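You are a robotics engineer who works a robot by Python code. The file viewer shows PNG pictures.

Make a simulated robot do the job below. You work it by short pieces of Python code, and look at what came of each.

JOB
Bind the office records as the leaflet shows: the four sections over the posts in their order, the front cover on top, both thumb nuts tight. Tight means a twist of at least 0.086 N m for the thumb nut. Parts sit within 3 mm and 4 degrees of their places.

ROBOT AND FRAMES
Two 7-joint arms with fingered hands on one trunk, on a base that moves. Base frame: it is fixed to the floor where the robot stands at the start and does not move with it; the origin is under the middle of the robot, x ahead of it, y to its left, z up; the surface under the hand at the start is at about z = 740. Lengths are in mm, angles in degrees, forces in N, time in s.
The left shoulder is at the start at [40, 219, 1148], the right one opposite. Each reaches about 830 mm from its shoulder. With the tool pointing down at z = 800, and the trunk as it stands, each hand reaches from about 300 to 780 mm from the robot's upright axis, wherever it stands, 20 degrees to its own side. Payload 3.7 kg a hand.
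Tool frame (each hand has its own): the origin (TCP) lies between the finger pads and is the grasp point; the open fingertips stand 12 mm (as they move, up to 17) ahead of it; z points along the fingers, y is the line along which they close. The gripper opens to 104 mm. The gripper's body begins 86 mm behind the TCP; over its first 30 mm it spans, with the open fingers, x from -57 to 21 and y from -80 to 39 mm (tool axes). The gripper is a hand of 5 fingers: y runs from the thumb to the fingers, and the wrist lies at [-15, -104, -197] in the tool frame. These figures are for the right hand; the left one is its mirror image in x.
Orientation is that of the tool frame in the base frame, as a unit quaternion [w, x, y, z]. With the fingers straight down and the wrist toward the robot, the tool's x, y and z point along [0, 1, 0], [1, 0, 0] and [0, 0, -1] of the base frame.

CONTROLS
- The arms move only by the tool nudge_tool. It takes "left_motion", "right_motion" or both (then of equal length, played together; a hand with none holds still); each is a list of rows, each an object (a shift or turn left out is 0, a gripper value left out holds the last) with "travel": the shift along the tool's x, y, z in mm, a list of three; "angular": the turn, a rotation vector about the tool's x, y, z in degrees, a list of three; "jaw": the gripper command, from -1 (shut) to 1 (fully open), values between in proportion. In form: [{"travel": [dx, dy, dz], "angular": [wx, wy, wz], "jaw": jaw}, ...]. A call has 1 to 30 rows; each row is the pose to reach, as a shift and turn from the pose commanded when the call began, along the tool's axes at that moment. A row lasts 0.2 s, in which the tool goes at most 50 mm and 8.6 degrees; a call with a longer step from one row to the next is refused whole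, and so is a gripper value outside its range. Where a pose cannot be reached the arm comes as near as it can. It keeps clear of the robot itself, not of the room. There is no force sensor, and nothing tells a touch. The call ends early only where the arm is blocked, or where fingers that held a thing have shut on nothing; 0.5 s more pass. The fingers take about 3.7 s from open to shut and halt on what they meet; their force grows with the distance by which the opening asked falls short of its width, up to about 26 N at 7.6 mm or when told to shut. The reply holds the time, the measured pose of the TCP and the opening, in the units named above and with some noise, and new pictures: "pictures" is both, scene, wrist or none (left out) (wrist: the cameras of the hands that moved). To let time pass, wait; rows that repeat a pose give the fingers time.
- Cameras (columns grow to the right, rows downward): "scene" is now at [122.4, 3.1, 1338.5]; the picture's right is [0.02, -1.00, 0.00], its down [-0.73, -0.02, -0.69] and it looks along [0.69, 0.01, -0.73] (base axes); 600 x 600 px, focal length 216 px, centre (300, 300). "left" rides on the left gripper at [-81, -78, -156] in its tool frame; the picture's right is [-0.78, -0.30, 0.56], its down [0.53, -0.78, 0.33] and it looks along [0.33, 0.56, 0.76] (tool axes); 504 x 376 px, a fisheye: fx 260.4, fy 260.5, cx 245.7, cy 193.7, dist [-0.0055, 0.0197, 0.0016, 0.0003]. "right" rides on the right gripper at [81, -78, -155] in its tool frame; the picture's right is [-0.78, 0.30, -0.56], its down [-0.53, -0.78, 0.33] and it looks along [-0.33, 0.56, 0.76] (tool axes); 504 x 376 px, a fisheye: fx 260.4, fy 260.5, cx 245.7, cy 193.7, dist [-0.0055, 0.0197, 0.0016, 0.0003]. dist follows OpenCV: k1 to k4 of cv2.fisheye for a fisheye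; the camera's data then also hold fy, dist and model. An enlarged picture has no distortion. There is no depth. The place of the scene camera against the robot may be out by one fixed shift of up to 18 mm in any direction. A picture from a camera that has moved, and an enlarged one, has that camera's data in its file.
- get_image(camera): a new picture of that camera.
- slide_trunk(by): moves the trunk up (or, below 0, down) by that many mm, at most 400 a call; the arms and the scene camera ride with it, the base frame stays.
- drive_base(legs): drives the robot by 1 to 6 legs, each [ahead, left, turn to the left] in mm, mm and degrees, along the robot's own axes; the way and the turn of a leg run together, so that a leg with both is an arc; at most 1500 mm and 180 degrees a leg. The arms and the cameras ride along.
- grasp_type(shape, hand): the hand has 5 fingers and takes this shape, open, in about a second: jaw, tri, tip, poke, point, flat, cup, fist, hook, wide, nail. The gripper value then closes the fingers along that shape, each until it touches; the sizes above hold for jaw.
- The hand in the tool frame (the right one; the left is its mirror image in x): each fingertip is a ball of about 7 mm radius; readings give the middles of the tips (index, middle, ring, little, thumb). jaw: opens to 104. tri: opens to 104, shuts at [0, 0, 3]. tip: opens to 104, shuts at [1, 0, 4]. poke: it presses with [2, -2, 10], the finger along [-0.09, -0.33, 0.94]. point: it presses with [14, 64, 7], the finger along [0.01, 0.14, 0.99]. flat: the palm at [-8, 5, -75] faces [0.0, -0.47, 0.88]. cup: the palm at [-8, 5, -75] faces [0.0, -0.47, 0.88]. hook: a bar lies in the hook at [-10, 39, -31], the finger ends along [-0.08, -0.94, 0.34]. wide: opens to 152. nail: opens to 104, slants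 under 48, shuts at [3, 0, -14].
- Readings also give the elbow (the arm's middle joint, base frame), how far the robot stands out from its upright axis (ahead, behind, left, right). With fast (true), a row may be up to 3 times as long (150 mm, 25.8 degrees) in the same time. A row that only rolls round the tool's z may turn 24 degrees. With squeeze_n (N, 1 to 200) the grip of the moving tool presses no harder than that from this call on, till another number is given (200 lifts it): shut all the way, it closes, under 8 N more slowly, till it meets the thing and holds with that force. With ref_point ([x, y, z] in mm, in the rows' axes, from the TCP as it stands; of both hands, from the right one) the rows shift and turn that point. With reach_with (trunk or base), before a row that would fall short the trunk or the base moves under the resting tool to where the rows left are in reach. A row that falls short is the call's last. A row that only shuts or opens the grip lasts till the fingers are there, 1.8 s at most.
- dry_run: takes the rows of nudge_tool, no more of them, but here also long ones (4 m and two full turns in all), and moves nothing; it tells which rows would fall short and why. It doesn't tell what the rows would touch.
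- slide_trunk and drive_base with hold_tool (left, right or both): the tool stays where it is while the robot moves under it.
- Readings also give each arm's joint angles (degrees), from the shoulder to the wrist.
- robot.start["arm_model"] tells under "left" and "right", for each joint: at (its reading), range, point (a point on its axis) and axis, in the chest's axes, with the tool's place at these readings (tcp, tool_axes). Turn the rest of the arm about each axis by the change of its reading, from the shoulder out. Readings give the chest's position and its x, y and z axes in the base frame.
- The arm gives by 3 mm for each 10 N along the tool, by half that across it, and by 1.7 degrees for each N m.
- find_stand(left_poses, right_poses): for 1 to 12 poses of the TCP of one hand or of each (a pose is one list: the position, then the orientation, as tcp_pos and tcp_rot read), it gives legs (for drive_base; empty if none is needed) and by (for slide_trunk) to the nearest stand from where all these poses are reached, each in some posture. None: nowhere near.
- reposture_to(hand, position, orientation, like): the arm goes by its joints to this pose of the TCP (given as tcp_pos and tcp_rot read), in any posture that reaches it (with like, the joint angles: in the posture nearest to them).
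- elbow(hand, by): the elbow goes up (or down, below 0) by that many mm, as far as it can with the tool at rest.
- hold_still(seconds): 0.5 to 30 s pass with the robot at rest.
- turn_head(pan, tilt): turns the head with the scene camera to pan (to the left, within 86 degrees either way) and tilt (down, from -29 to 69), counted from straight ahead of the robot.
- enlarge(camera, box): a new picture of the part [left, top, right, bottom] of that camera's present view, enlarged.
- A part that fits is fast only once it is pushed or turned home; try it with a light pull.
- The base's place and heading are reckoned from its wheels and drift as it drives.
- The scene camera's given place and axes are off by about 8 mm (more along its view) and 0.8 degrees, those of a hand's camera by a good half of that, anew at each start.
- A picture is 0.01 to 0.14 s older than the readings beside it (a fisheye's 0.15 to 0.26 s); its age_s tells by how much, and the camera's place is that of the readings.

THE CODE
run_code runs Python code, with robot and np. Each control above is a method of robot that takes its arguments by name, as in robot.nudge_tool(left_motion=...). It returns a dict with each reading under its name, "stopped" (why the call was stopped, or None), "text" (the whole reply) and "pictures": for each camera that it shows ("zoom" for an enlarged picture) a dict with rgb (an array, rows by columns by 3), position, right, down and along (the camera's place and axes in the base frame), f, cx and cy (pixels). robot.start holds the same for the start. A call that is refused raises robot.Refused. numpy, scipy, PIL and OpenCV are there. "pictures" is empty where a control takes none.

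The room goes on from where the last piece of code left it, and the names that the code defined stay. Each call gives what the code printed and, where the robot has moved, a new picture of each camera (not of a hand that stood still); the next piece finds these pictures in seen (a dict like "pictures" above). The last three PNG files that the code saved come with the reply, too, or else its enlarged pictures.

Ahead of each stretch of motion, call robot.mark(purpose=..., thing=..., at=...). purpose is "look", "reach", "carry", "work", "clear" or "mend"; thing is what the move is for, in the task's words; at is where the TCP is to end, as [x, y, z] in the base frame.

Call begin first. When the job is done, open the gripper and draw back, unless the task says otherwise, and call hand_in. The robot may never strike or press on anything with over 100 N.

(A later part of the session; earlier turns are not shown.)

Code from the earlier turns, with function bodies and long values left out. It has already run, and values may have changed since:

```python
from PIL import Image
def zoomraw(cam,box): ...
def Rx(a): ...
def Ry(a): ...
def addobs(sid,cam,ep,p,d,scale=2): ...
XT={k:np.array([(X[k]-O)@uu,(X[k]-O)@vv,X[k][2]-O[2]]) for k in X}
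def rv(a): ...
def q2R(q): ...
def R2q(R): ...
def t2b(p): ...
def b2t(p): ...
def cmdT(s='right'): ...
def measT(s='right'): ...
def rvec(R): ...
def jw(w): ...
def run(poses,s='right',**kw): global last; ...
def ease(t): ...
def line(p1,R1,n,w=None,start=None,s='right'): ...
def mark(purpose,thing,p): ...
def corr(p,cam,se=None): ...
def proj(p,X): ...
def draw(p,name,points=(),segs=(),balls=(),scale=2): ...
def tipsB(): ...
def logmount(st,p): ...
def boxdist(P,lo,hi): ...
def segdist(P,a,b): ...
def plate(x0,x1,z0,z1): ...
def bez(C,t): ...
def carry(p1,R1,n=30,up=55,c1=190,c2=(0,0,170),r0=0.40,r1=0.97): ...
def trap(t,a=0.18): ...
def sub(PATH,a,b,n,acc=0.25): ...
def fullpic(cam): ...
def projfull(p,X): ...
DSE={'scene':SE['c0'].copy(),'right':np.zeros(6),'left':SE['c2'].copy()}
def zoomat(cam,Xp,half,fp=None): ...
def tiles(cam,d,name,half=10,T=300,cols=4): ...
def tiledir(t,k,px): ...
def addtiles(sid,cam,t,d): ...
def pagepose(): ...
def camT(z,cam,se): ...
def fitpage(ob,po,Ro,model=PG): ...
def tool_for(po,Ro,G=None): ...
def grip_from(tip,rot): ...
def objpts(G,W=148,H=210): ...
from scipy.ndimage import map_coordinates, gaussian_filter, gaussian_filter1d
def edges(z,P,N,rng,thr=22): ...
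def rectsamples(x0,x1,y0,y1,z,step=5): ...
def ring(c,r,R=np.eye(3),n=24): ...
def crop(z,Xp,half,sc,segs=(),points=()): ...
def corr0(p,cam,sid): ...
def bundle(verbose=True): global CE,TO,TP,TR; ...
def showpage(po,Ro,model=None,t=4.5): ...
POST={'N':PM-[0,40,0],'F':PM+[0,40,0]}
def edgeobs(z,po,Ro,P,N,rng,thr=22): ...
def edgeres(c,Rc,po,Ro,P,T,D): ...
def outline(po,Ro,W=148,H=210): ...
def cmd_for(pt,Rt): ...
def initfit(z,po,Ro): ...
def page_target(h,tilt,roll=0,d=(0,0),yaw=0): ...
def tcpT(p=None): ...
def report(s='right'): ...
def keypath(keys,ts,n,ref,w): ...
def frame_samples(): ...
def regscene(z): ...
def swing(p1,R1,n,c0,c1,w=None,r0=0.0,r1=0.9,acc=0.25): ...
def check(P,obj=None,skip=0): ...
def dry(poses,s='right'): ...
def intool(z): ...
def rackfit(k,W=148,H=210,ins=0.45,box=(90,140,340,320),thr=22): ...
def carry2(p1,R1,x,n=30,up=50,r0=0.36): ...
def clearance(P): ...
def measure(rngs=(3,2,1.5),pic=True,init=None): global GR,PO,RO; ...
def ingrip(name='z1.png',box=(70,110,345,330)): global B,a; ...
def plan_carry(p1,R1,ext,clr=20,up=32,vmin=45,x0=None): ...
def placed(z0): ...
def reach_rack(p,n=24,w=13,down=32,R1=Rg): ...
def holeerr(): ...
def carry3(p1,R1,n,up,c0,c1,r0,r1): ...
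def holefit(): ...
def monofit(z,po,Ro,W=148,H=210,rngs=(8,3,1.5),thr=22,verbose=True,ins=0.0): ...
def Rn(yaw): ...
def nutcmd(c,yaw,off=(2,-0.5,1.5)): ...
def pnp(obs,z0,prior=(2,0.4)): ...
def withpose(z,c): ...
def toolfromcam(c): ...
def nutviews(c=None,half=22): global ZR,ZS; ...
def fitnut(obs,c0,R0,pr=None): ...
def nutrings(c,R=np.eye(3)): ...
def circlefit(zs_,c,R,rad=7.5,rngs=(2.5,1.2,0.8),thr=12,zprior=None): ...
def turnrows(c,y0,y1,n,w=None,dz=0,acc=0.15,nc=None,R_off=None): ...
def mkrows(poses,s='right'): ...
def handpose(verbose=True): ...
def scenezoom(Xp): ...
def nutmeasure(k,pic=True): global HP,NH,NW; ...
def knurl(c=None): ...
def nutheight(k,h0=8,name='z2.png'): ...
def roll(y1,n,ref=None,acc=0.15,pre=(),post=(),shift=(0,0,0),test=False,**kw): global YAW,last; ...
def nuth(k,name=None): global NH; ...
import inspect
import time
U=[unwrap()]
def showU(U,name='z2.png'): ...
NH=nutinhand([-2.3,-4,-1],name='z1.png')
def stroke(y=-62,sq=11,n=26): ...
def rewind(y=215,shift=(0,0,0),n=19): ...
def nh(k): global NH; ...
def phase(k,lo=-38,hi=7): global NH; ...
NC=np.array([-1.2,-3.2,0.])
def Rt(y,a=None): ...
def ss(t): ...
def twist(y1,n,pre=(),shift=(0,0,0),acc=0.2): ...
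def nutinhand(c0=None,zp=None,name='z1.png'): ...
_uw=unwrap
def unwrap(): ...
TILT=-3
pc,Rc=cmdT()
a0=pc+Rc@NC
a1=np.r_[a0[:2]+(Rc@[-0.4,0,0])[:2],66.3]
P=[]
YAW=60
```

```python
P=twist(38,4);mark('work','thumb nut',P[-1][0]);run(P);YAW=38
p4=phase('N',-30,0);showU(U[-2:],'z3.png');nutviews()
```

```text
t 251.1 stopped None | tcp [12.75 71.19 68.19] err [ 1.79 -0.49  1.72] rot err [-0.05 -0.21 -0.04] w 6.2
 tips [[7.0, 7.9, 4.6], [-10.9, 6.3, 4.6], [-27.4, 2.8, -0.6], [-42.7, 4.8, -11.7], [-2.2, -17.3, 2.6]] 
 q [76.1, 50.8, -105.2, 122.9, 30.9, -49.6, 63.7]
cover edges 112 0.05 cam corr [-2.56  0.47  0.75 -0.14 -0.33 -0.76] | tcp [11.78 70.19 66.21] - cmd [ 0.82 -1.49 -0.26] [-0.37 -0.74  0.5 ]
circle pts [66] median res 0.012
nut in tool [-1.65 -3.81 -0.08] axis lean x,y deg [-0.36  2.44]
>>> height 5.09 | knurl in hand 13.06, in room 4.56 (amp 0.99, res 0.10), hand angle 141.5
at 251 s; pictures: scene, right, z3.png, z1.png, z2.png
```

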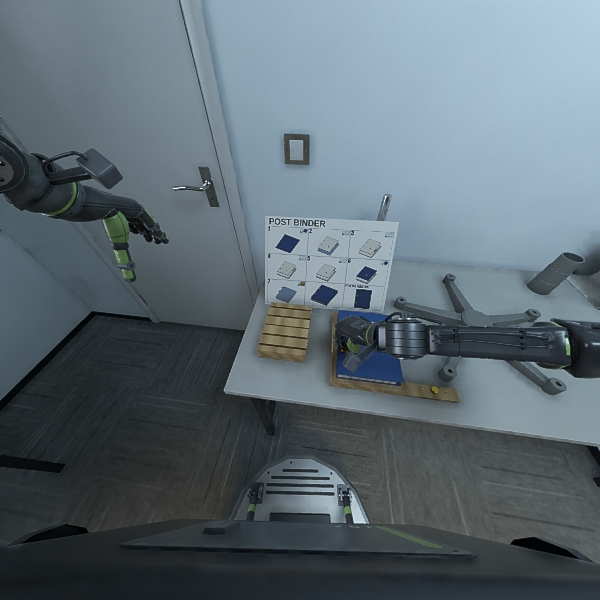

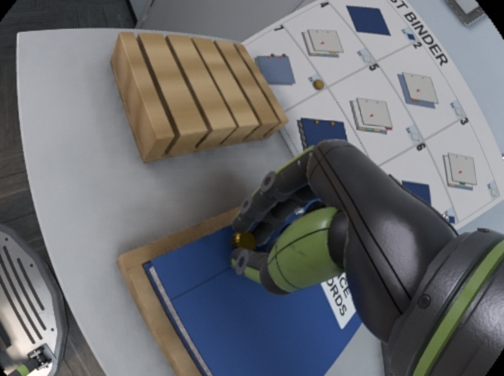

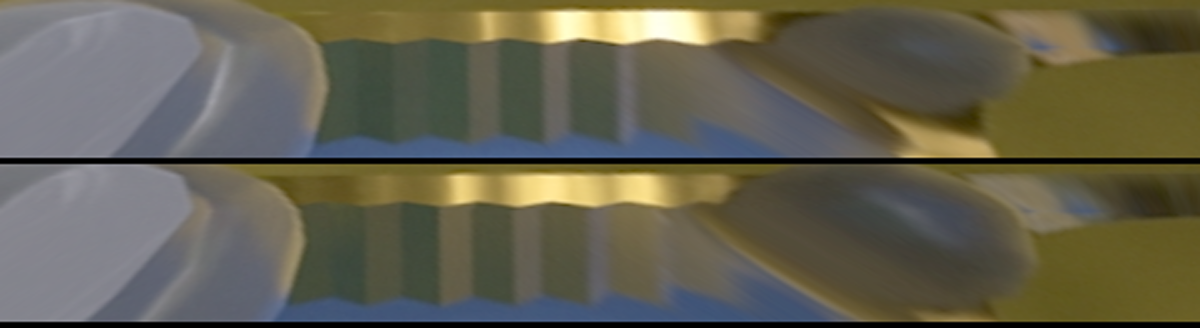

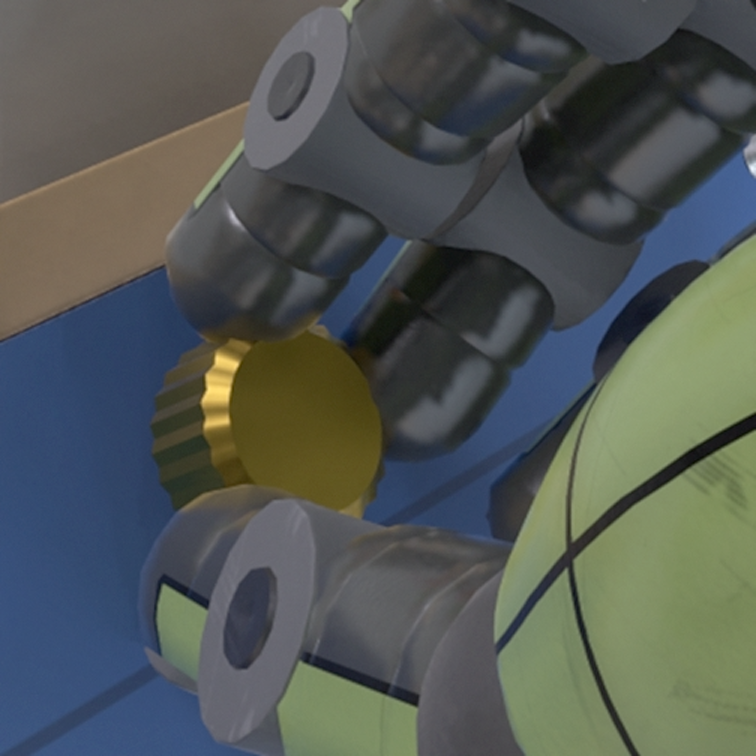

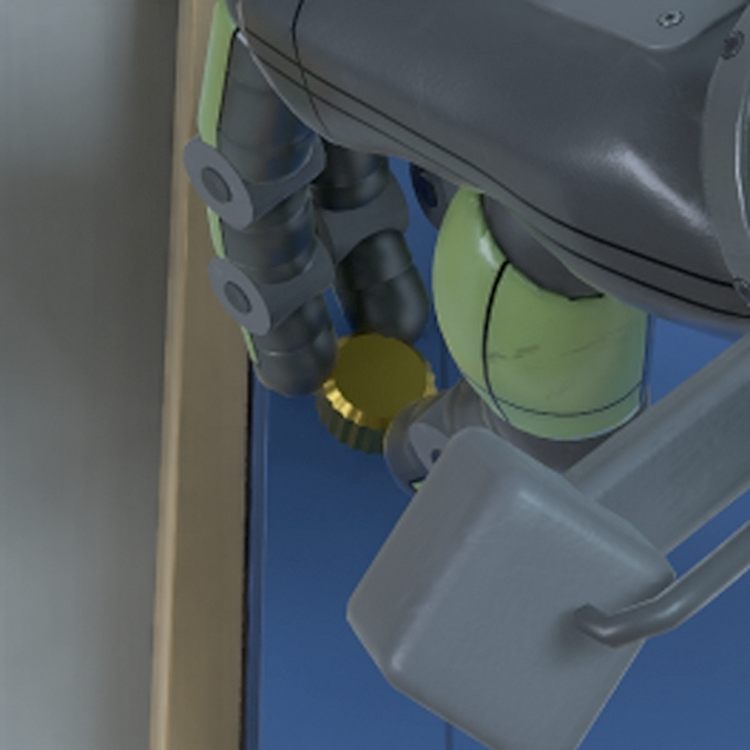

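```python
P=twist(28,3);mark('work','thumb nut',P[-1][0]);run(P);YAW=28
p5=phase('N',-30,0);showU(U[-3:],'z3.png');nutviews()
```

```text
t 252.2 stopped None | tcp [13.92 71.96 68.09] err [ 2.61 -0.19  1.62] rot err [-0.01 -0.15 -0.09] w 6.3
 tips [[6.4, 9.4, 3.2], [-10.9, 6.3, 4.6], [-27.4, 2.8, -0.6], [-42.7, 4.8, -11.7], [-2.2, -17.3, 2.6]] 
 q [72.9, 48.9, -102.2, 124.6, 26.4, -59.6, 73.9]
cover edges 115 0.05 cam corr [-1.35 -1.02  0.63  0.33 -0.33 -0.57] | tcp [11.9  70.85 68.35] - cmd [ 0.59 -1.31  1.89] [-0.11 -0.1   0.7 ]
circle pts [63] median res 0.015
nut in tool [-1.82 -3.61  1.35] axis lean x,y deg [0.42 2.66]
>>> height 6.07 | knurl in hand 2.99, in room 4.29 (amp 1.07, res 0.10), hand angle 151.3
at 252 s; pictures: scene, right, z3.png, z1.png, z2.png
```

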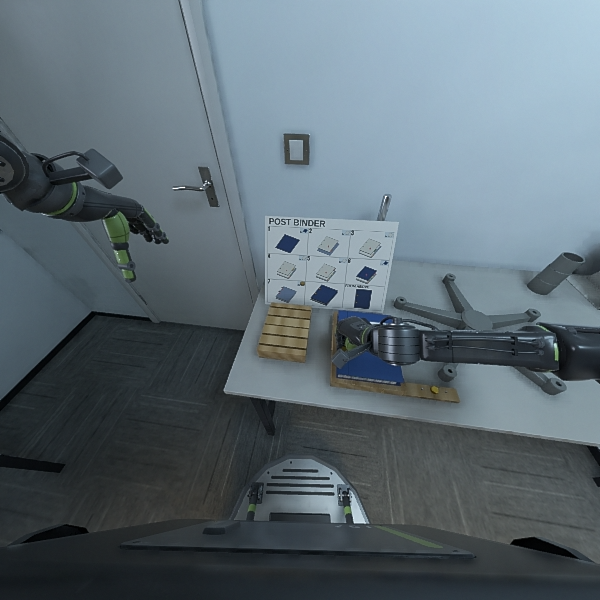

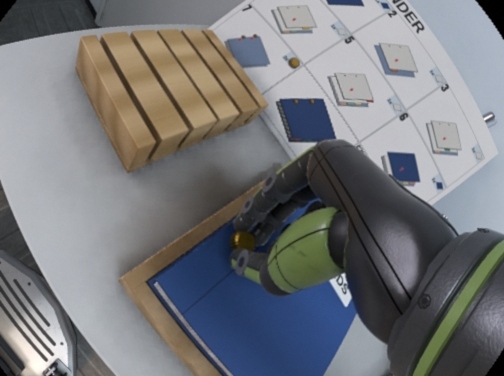

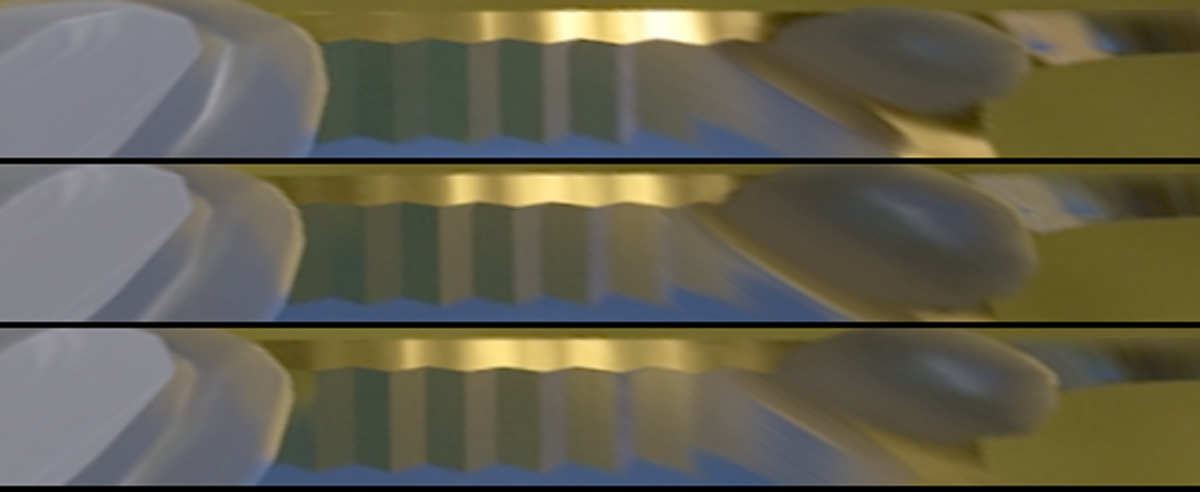

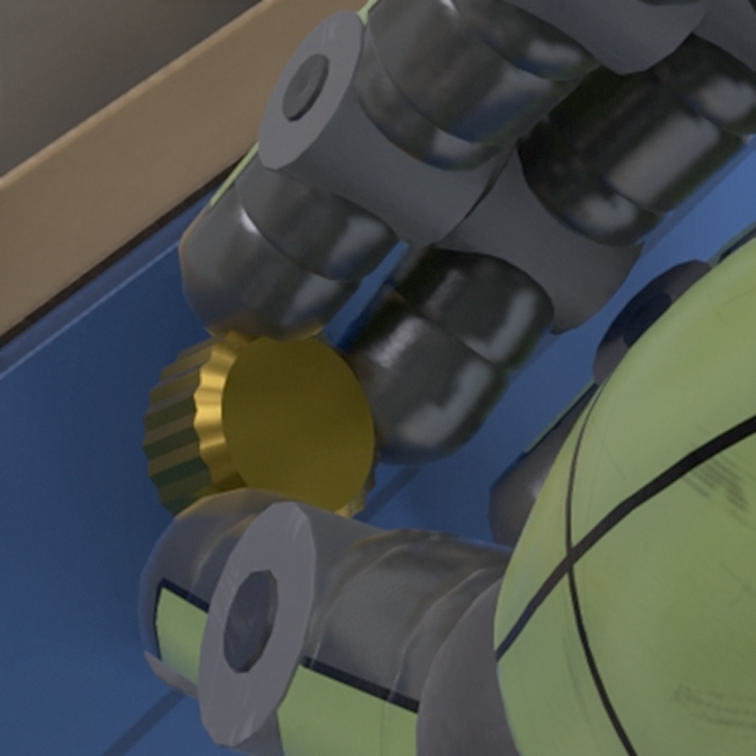

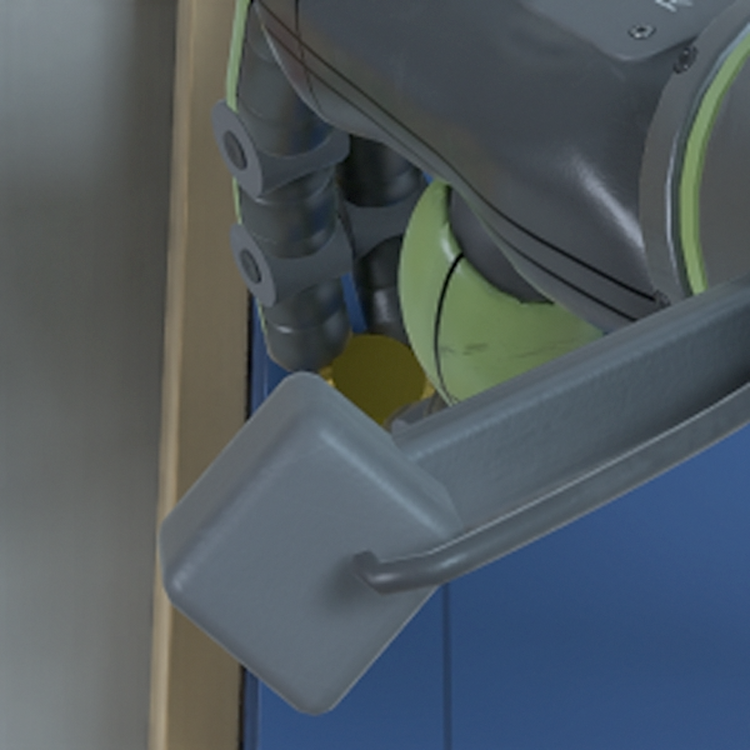

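```python
def twist2(y1,n,dx=0.0,pre=()):
    global NC
    pc,Rc=cmdT();a=pc+Rc@NC;P=[(pc,Rc,w) for w in pre]
    for i in range(1,n+1): t=trap(i/n,0.2);R=Rt(YAW+(y1-YAW)*t);P.append((a-R@(NC-[dx*t,0,0]),R,None))
    NC=NC-[dx,0,0];return P
P=twist2(6,4,0.8,[0]);mark('work','thumb nut',P[-1][0]);run(P,squeeze_n=22);YAW=6
p6=phase('N',-30,0);showU(U[-3:],'z3.png');nutviews()
```

```text
t 253.5 stopped None | tcp [17.5  72.93 67.69] err [5.95 0.07 1.22] rot err [-0.01 -0.3  -0.06] w 1.7
 tips [[3.8, 10.3, 5.8], [-9.4, 0.3, 1.8], [-28.0, 0.7, 0.0], [-43.2, 3.2, -12.3], [-4.0, -15.2, 2.4]] 
 q [68.5, 42.0, -98.3, 125.0, 23.2, -81.6, 93.0]
cover edges 269 0.09 cam corr [ 5.77  0.19  5.95  0.73 -2.11 -0.98] | tcp [17.87 72.27 69.94] - cmd [ 6.32 -0.59  3.47] [-0.98  0.71  1.83]
circle pts [62] median res 0.014
nut in tool [ 1.93 -2.33  2.78] axis lean x,y deg [0.62 1.97]
>>> height 8.13 | knurl in hand 11.99, in room 4.16 (amp 1.08, res 0.13), hand angle 172.2
at 254 s; pictures: scene, right, z3.png, z1.png, z2.png
```

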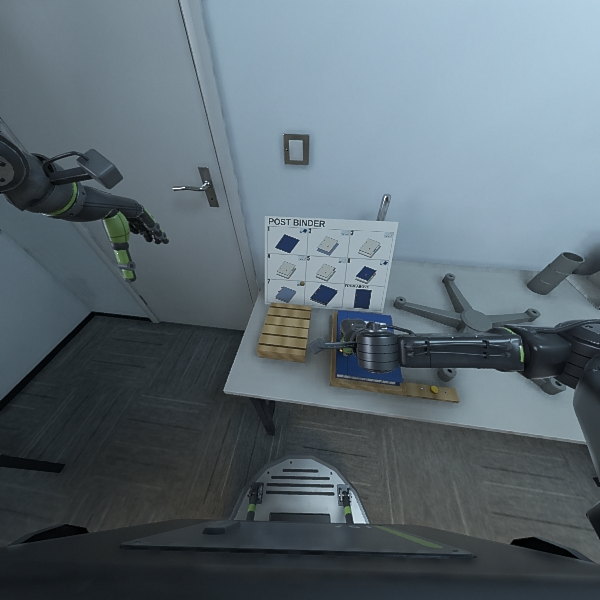

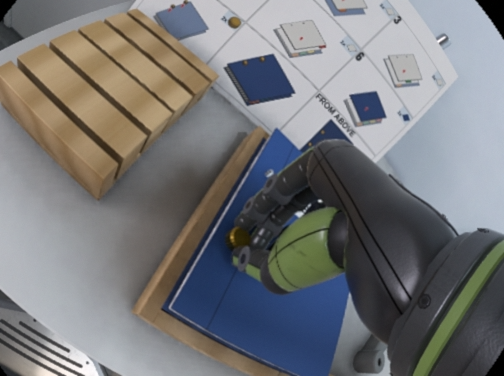

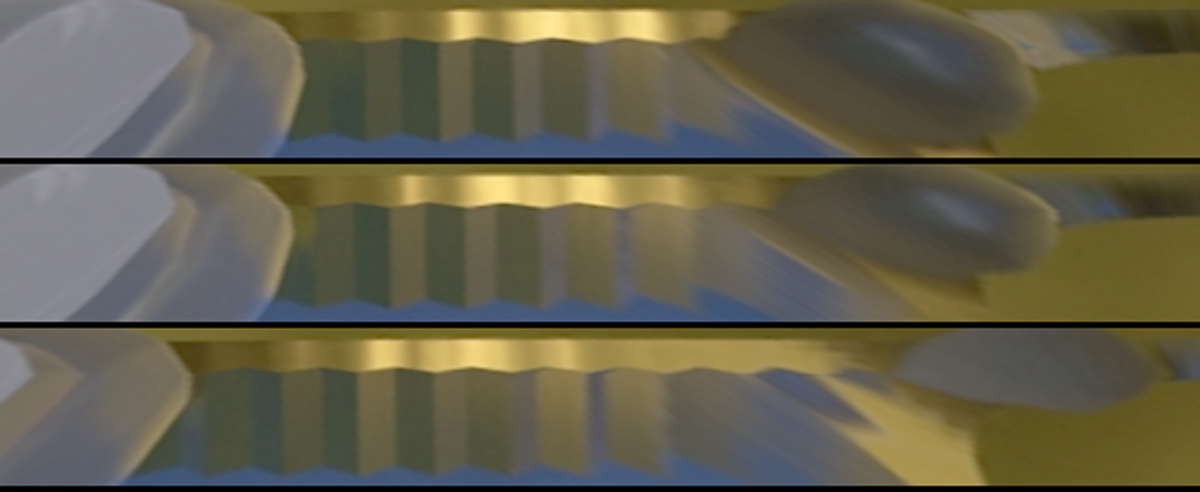

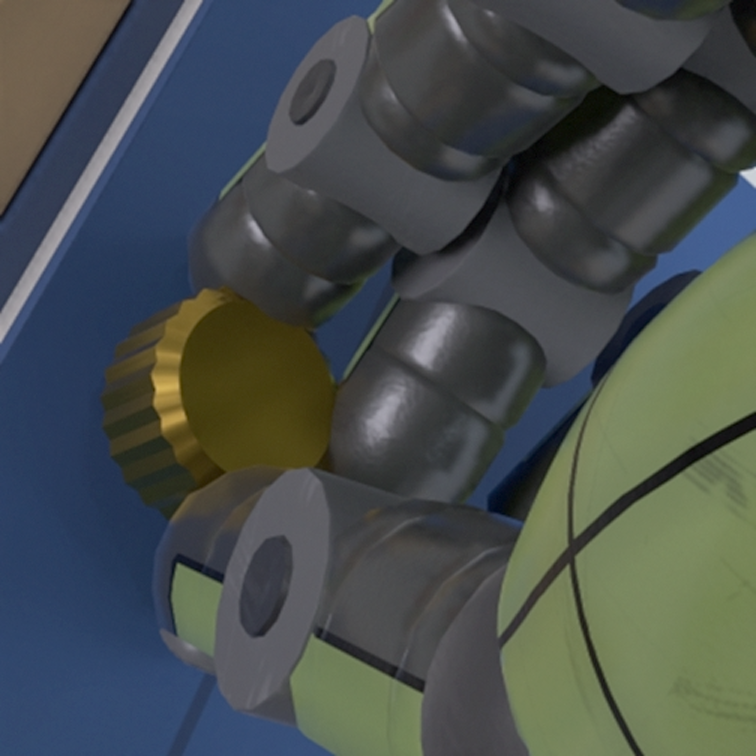

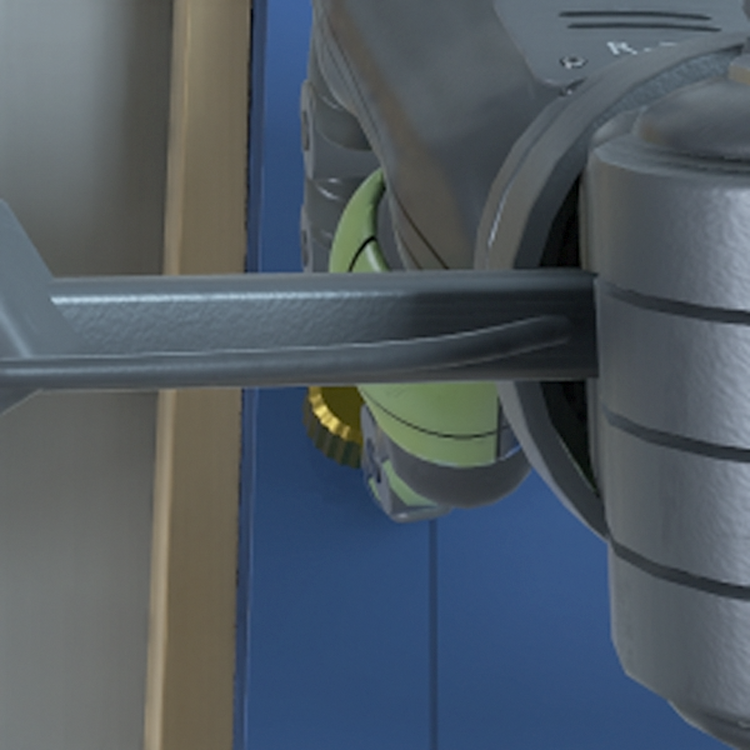

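```python
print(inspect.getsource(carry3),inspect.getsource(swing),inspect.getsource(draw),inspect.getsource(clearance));print({k:XT[k] for k in('nut2','pin2')})
z=corr(zoomraw('scene',[405,355,465,415]),'scene',DSE['scene'])
n2=np.array(XT['nut2']);R=Rn(46);p=n2-R@np.array([-2.2,-0.7,0])
segs=ring(n2,7.5)+ring(np.array([304,59,36.]),19)
for t in ([6,26,4],[-11,26,4],[-28,27,0],[-43,28,-12],[0,-27.5,3],[-43,4,-12]): segs+=ring(p+R@t,7.5)
draw(z,'z1.png',segs=segs,scale=1.5)
```

```text
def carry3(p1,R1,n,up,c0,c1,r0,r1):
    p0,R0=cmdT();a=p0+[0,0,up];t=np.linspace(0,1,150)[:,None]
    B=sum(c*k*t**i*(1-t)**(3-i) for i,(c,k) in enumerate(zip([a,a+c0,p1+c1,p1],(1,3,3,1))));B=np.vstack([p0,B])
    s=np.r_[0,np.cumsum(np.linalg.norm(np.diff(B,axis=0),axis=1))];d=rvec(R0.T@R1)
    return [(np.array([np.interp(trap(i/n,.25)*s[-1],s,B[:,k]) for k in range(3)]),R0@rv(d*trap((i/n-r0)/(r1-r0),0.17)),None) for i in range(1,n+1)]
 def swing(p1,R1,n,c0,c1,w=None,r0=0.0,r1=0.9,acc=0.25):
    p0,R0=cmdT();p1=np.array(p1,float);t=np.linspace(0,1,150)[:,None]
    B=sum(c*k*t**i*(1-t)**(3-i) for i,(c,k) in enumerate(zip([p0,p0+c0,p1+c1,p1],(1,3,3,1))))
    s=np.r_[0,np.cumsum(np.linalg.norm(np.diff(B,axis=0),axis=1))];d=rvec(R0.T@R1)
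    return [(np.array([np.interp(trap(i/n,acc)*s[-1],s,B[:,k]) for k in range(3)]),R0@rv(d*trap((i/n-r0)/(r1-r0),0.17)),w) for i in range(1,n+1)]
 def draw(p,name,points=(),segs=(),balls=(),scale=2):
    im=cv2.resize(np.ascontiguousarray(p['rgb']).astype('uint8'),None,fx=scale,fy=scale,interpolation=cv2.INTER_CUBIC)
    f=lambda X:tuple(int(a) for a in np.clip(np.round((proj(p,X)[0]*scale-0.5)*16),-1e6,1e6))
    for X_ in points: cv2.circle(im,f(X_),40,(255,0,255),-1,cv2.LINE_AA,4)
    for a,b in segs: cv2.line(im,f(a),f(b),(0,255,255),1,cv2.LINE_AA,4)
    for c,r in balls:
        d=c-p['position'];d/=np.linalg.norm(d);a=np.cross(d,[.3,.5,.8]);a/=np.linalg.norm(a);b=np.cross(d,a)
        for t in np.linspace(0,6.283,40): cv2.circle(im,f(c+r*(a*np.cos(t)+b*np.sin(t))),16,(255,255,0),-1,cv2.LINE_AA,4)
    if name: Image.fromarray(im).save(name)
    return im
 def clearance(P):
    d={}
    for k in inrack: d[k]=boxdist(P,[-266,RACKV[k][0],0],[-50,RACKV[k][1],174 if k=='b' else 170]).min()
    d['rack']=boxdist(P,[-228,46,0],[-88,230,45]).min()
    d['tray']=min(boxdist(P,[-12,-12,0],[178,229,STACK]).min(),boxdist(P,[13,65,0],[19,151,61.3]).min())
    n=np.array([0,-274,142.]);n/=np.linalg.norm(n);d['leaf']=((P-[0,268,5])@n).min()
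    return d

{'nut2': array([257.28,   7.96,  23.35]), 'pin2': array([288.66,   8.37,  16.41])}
at 254 s; pictures: z1.png
```

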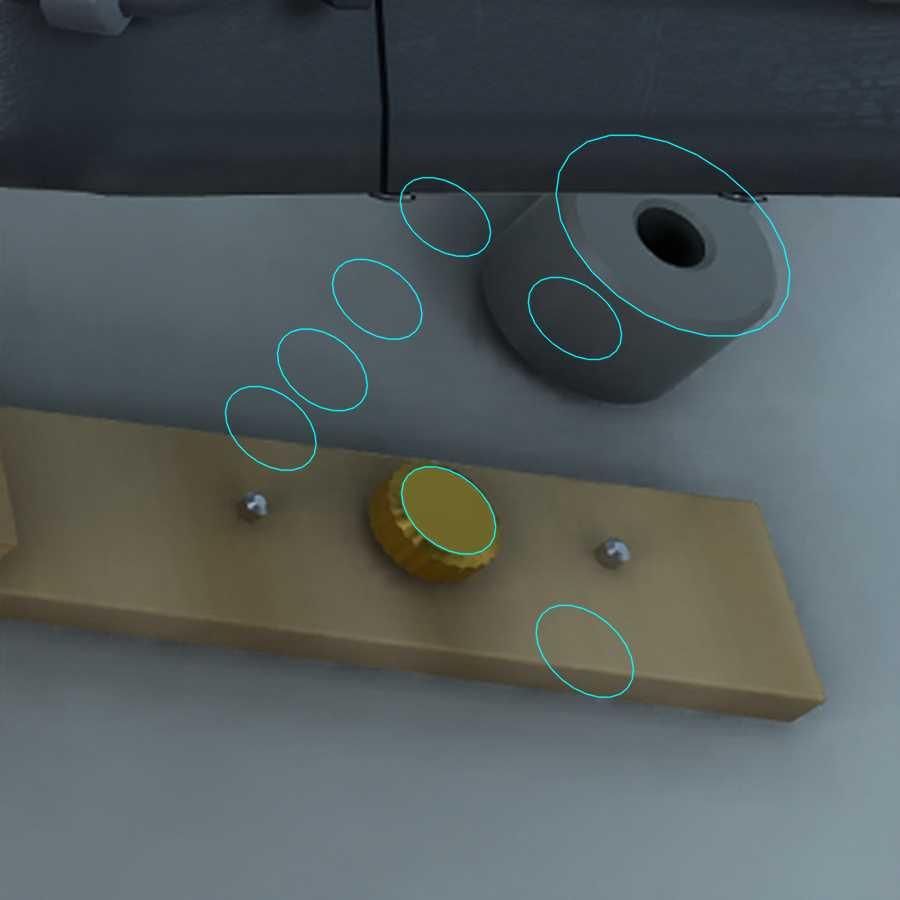

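```python
pc,Rc=cmdT()
mark('clear','thumb nut',pc+[0,0,14]);run([(pc,Rc,36)])
NC=np.array([-2.2,-0.7,0.]);YAW=50
G2=nutcmd(n2+[0,0,0.2],YAW,off=(1.5,0.2,3.2))
P=carry3(G2+[0,0,15],Rn(YAW),18,14,[0,0,50],[-10,0,110],0.15,0.85);P=[(p,R,38) for p,R,w in P]
check(P);dry(P);print(np.array([p[0] for p in P]).round())
```

```text
t 254.9 stopped None | tcp [13.96 73.93 68.59] err [2.41 1.07 2.12] rot err [ 0.04 -0.21  0.11] w 36.6
 tips [[6.1, 25.7, 3.5], [-10.3, 26.1, 3.7], [-27.7, 24.7, -0.4], [-42.2, 28.0, -13.3], [-0.2, -26.1, 3.4]] 
 q [68.6, 41.6, -98.2, 124.9, 23.3, -81.6, 93.1]
hand tr2 tr9 tr22 tr33 tr39 tr48 tr50 tr51 tr50 tr47 tr42 tr34 tr26 tr30 tr39 tr33 tr31 tr30
max step [23.47  4.22] top 118.0
every row is in reach
[[ 12.  73.  69.]
 [ 12.  73.  77.]
 [ 14.  72.  89.]
 [ 27.  68. 101.]
 [ 48.  63. 110.]
 [ 70.  56. 115.]
 [ 92.  50. 118.]
 [115.  44. 118.]
 [137.  37. 117.]
 [160.  31. 114.]
 [182.  25. 109.]
 [203.  19. 100.]
 [222.  14.  89.]
 [239.  10.  73.]
 [248.   8.  58.]
 [252.   7.  46.]
 [254.   7.  38.]
 [254.   7.  35.]]
at 255 s; pictures: scene, right
```

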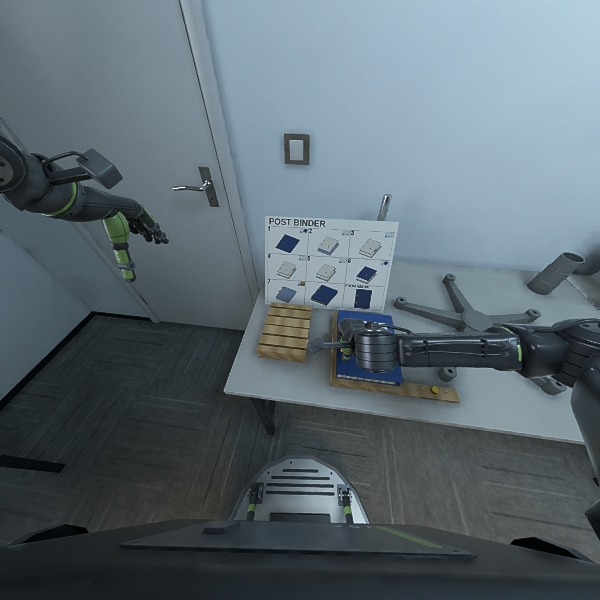

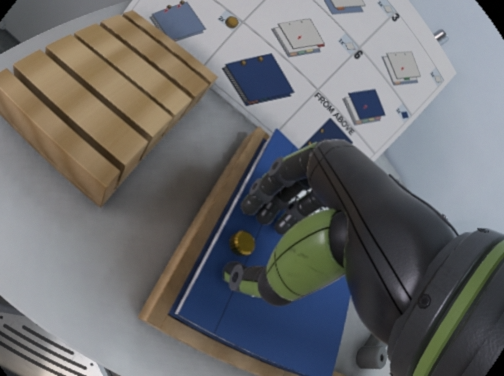

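```python
p7=phase('N',-30,0)
assert abs(p7-4.2)<1.5
P=carry3(G2+[0,0,15],Rn(YAW),18,14,[0,0,35],[-10,0,100],0.15,0.85);P=[(p,R,None) for p,R,w in P];check(P)
mark('reach','thumb nut',G2);run(P)
time.sleep(0.3);robot.get_image(camera='right')
pm,Rm=measT();c0=Rm.T@(n2-pm);print('expected',c0)
NH=nutinhand(c0,name='z1.png')
Image.fromarray((255*(zoomraw('right',[150,165,330,345])['rgb']/255.)**0.75).astype('uint8')).save('z2.png')
Image.fromarray((255*(zoomraw('scene',[405,355,465,415])['rgb']/255.)**0.75).astype('uint8')).save('z3.png')
```

```text
cover edges 198 0.06 cam corr [ 0.18  0.45  2.24 -0.13 -0.4  -0.16] | tcp [12.89 72.91 68.55] - cmd [1.34 0.04 2.08] [-0.49 -0.11  0.41]
circle pts [71] median res 0.017
nut in tool [-1.51 -4.46  0.93] axis lean x,y deg [-0.07  2.45]
>>> height 6.07 | knurl in hand 10.28, in room 3.87 (amp 1.12, res 0.18), hand angle 173.6
hand tr1 tr9 tr20 tr28 tr32 tr39 tr41 tr42 tr41 tr38 tr34 tr28 tr21 tr28 tr38 tr33 tr31 tr30
max step [22.65  4.22] top 109.0
t 259.4 stopped None | tcp [256.89   7.65  36.19] err [3.07 1.12 0.84] rot err [ 0.11 -0.01  0.14] w 36.3
 tips [[6.1, 25.7, 3.5], [-10.3, 26.1, 3.7], [-27.7, 24.7, -0.4], [-42.2, 28.0, -13.3], [-0.2, -26.1, 3.4]] 
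 q [69.1, 91.7, -106.2, 116.9, 92.5, -22.1, -29.9]
expected [-0.46 -0.11 12.84]
circle pts [69] median res 0.007
nut in tool [-0.12  0.63 12.32] axis lean x,y deg [-0.18 -0.23]
at 259 s; pictures: scene, right, z1.png, z2.png, z3.png
```

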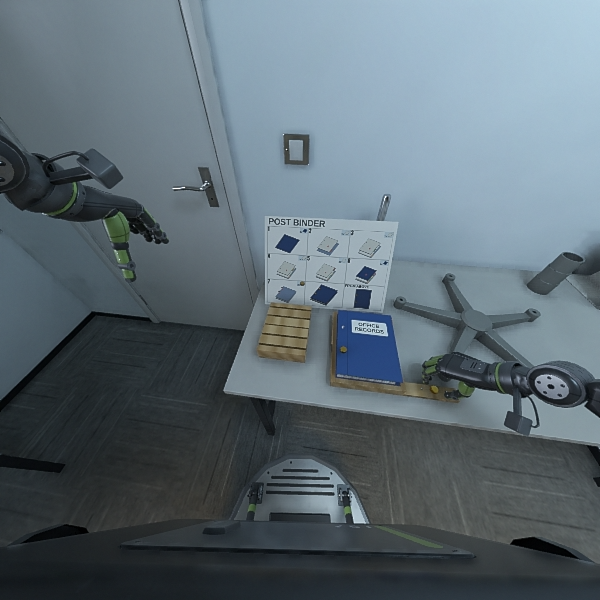

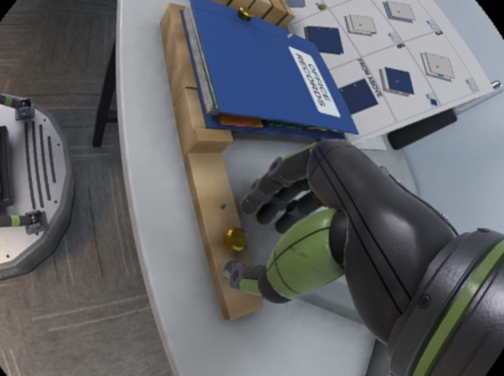

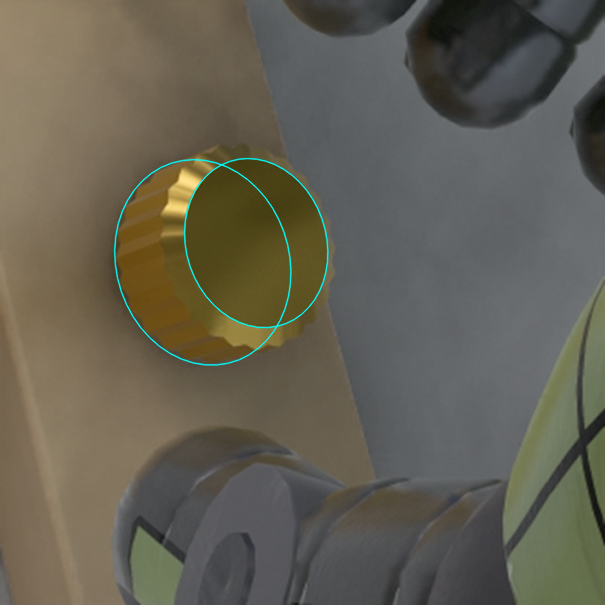

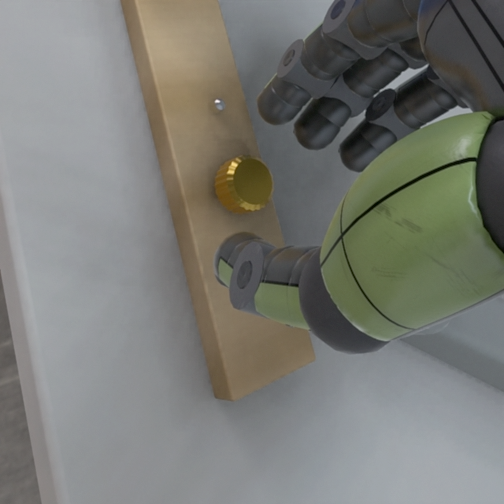

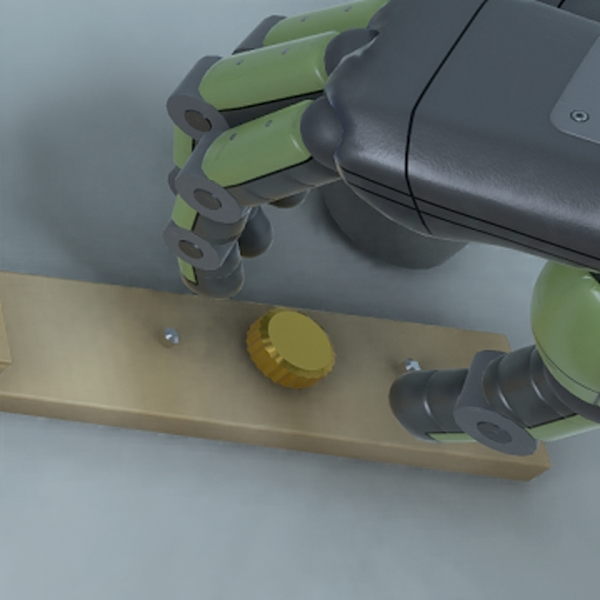

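```python
pc,Rc=cmdT();g=pc+Rc@[2.0,2.6,0];g[2]=21.8
P=[(np.r_[(pc+(g-pc)*ss((i+1)/3))[:2],pc[2]+(g[2]-pc[2])*ss((i+1)/6)],Rc,None) for i in range(6)]
mark('reach','thumb nut',g);run(P)
time.sleep(0.3);robot.get_image(camera='right')
NH=nutinhand([-2.2,-2,0.5],name='z1.png')
Image.fromarray((255*(zoomraw('right',[150,165,330,345])['rgb']/255.)**0.75).astype('uint8')).save('z2.png')
Image.fromarray((255*(zoomraw('scene',[405,355,465,415])['rgb']/255.)**0.75).astype('uint8')).save('z3.png')
```

```text
t 261.0 stopped None | tcp [253.84   6.97  22.89] err [3.29 0.31 1.09] rot err [ 0.11 -0.01  0.14] w 36.3
 tips [[5.8, 25.0, 3.9], [-10.3, 26.1, 3.7], [-27.7, 24.7, -0.4], [-42.2, 28.0, -13.3], [-0.2, -26.1, 3.4]] 
 q [67.6, 90.1, -107.2, 116.1, 90.0, -19.7, -28.0]
circle pts [61] median res 0.008
nut in tool [-3.13 -2.12  0.17] axis lean x,y deg [-0.11 -0.21]
at 261 s; pictures: scene, right, z1.png, z2.png, z3.png
```

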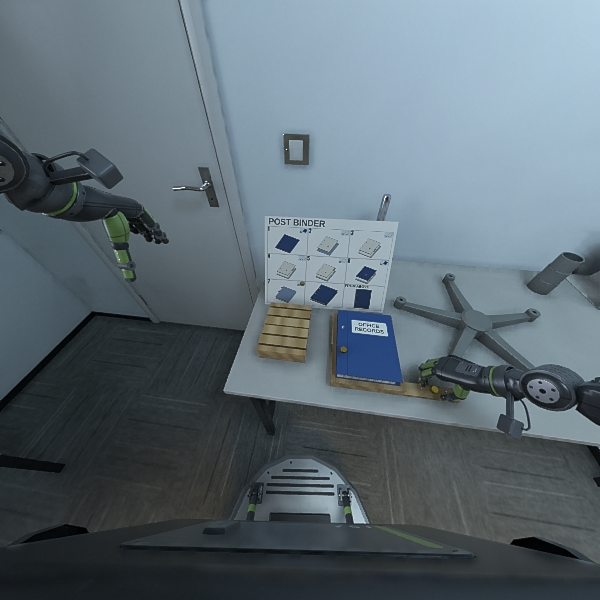

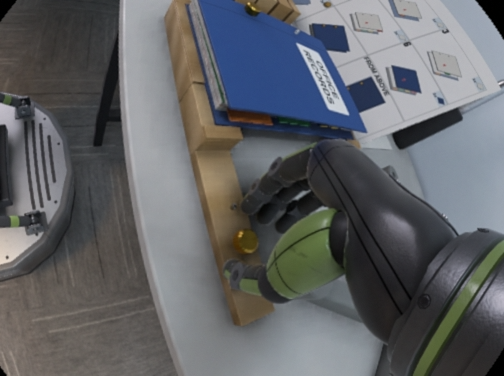

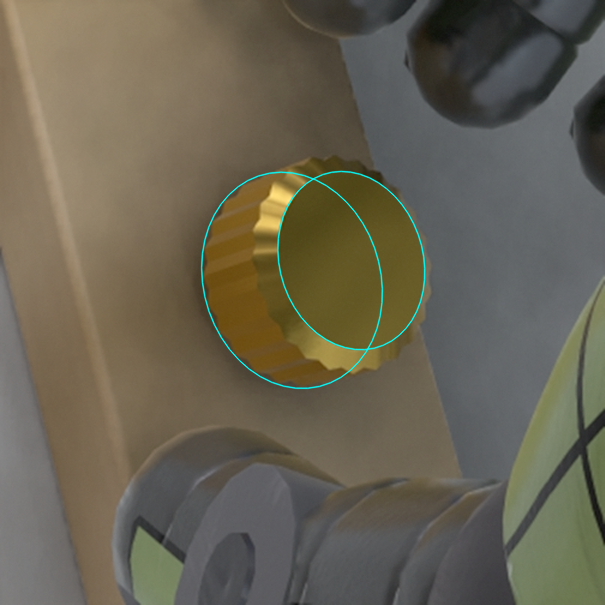

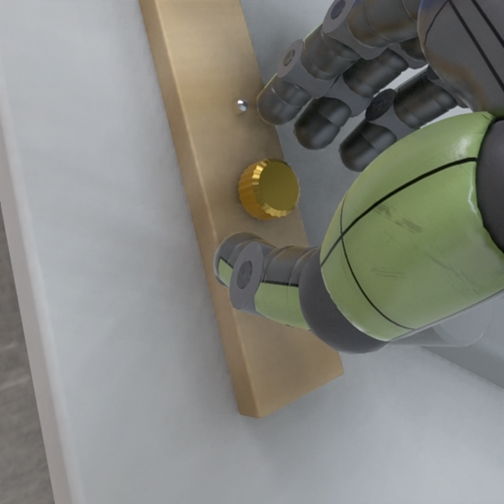

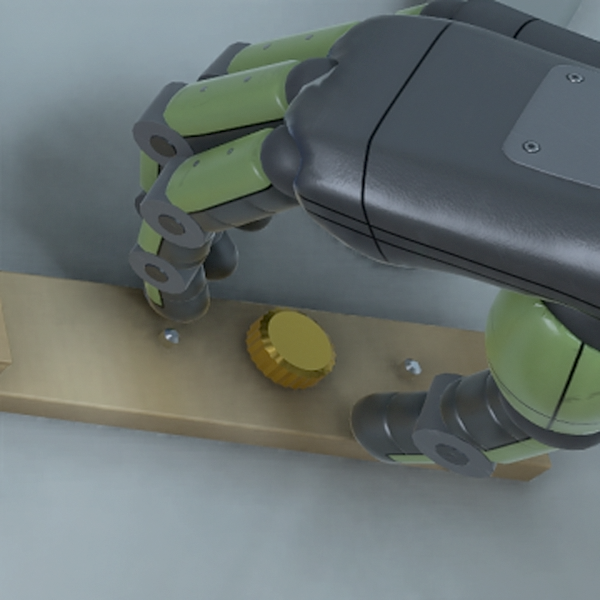

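```python
pc,Rc=cmdT();run([(pc,Rc,0)],squeeze_n=8)
time.sleep(0.3);robot.get_image(camera='right')
NH=nutinhand([-2.5,-3,0],zp=0,name='z1.png')
Image.fromarray((255*(zoomraw('scene',[405,355,465,415])['rgb']/255.)**0.75).astype('uint8')).save('z3.png')
NC=np.array([-2.2,-3.2,0.])
for y in (105,120):
    P=carry3(nutcmd(POST['F']+[0,0,20.3],y),Rn(y),22,35,[0,0,70],[40,-10,30],0.25,0.95);check(P);dry(P)
print(np.array([p[0] for p in P]).round())
```

```text
t 263.1 stopped None | tcp [254.05   7.21  23.39] err [3.5  0.54 1.59] rot err [ 0.11 -0.01  0.14] w 8.9
 tips [[6.3, 8.5, 2.8], [-10.8, 11.3, 4.9], [-28.7, 2.5, 0.2], [-42.9, 4.9, -11.9], [0.6, -14.5, 3.3]] 
 q [67.6, 90.2, -107.1, 116.1, 90.2, -19.8, -28.0]
circle pts [51] median res 0.096
nut in tool [-4.26 -1.49  0.1 ] axis lean x,y deg [32.68 10.72]
hand tr25 tr25 tr28 tr36 tr40 tr33 tr30 tr32 tr36 tr38 tr39 tr39 tr39 tr38 tr36 tr33 tr27 tr20 tr16 tr15 tr15 tr14
max step [20.36  4.3 ] top 106.0
every row is in reach
hand tr25 tr25 tr28 tr36 tr40 tr33 tr30 tr32 tr36 tr38 tr39 tr39 tr39 tr38 tr36 tr33 tr29 tr21 tr16 tr12 tr10 tr10
max step [20.3   5.48] top 106.0
every row is in reach
[[251.   7.  24.]
 [251.   7.  29.]
 [251.   7.  38.]
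 [251.   7.  51.]
 [249.   8.  68.]
 [238.  15.  83.]
 [223.  24.  92.]
 [207.  35.  98.]
 [190.  45. 102.]
 [173.  56. 104.]
 [156.  66. 106.]
 [138.  77. 106.]
 [121.  88. 105.]
 [103.  98. 104.]
 [ 86. 108. 102.]
 [ 69. 118.  99.]
 [ 51. 127.  96.]
 [ 37. 135.  92.]
 [ 26. 140.  88.]
 [ 18. 143.  84.]
 [ 14. 145.  81.]
 [ 12. 145.  80.]]
at 263 s; pictures: scene, right, z1.png, z3.png
```

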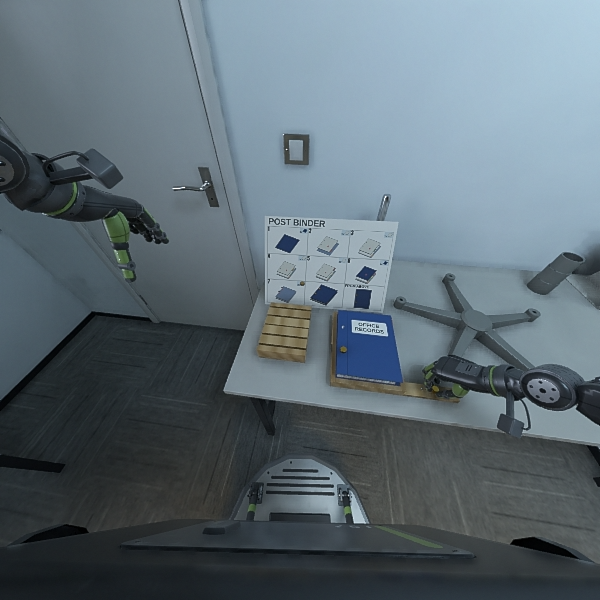

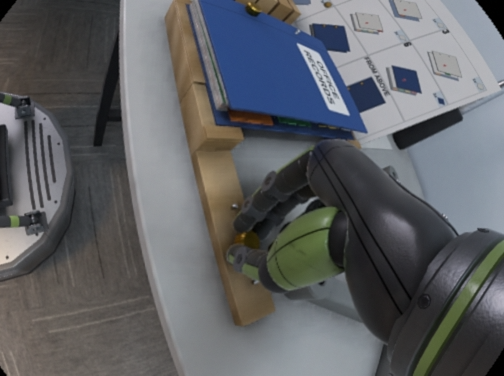

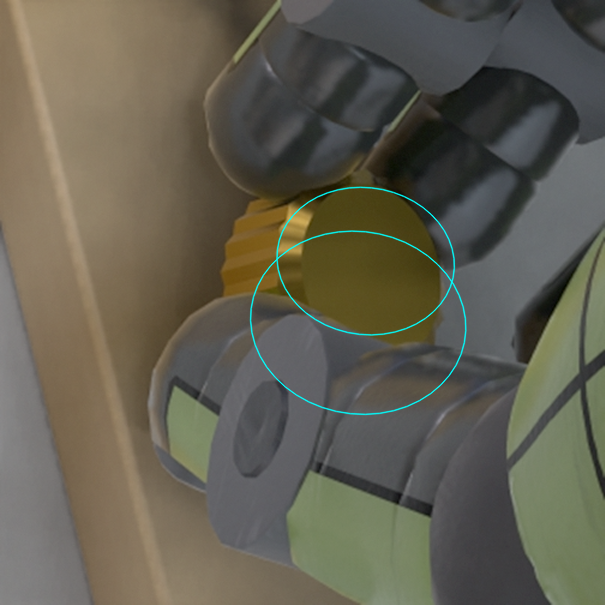

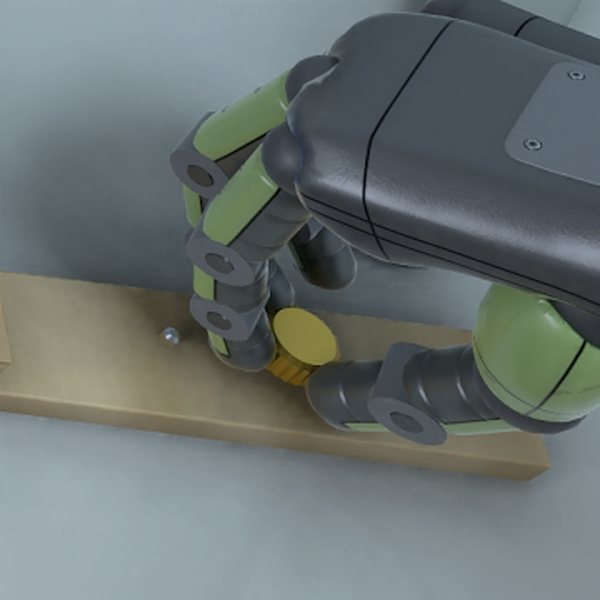

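```python
NH=nutinhand([-4.6,-1.8,-0.8],zp=-0.5,name='z1.png')
zs=corr(zoomraw('scene',[420,375,450,405]),'scene',DSE['scene']);c2,R2=circlefit([zs],n2+[1,0.5,0.3],np.eye(3),rngs=(2.5,1.5,1.2),zprior=23.6);print(c2,np.degrees(R2[:2,2]))
draw(zs,'z2.png',segs=ring(c2,7.5,R2),scale=1)
```

```text
circle pts [64] median res 0.012
nut in tool [-4.91 -2.59 -0.59] axis lean x,y deg [-3.76  0.6 ]
circle pts [72] median res 0.022
[258.59   8.9   23.7 ] [1.7  3.42]
at 263 s; pictures: z1.png, z2.png
```

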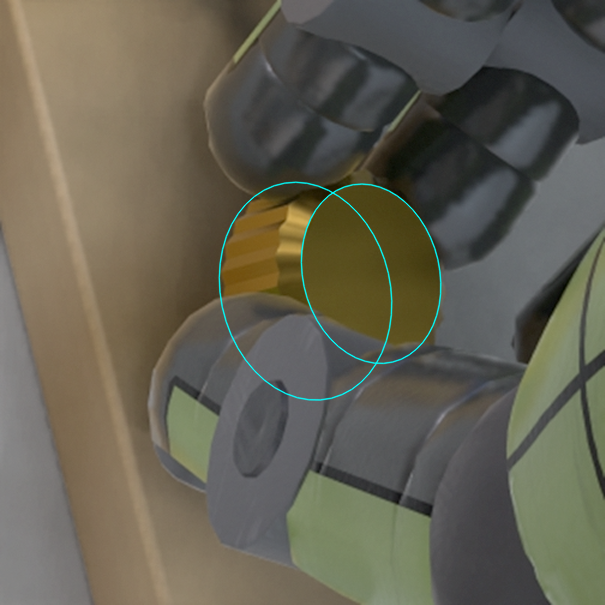

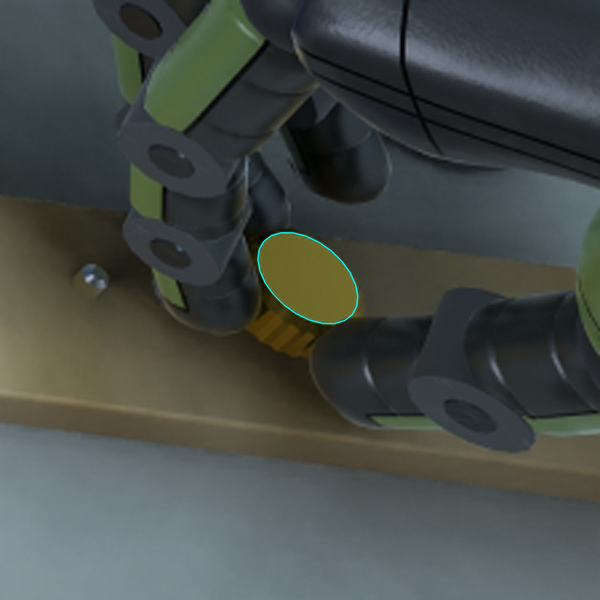

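```python
NC=np.array([-3.6,-3.0,0.]);YAW=105
P=carry3(nutcmd(POST['F']+[0,0,19.5],YAW,off=(2,-1,1.5)),Rn(YAW),23,35,[0,0,70],[40,-10,30],0.25,0.95)
mark('carry','thumb nut',P[-1][0]-[0,0,10]);run(P)
time.sleep(0.3);robot.get_image(camera='right')
nutviews()
NH=nutinhand([-4,-3,-0.6],zp=-0.5,name='z3.png')
```

```text
t 268.6 stopped None | tcp [ 13.4  145.23  81.79] err [1.54 0.4  2.58] rot err [ 0.24 -0.28  0.2 ] w 7.5
 tips [[5.7, 8.2, 3.8], [-11.9, 11.0, 4.3], [-28.7, 2.5, 0.2], [-42.9, 4.9, -11.9], [0.7, -15.3, 2.8]] 
 q [77.4, 37.8, -93.2, 78.3, 117.3, -60.0, -70.2]
circle pts [69] median res 0.015
nut in tool [-5.96 -2.75 -0.23] axis lean x,y deg [-3.21 -0.07]
at 269 s; pictures: scene, right, z1.png, z2.png, z3.png
```

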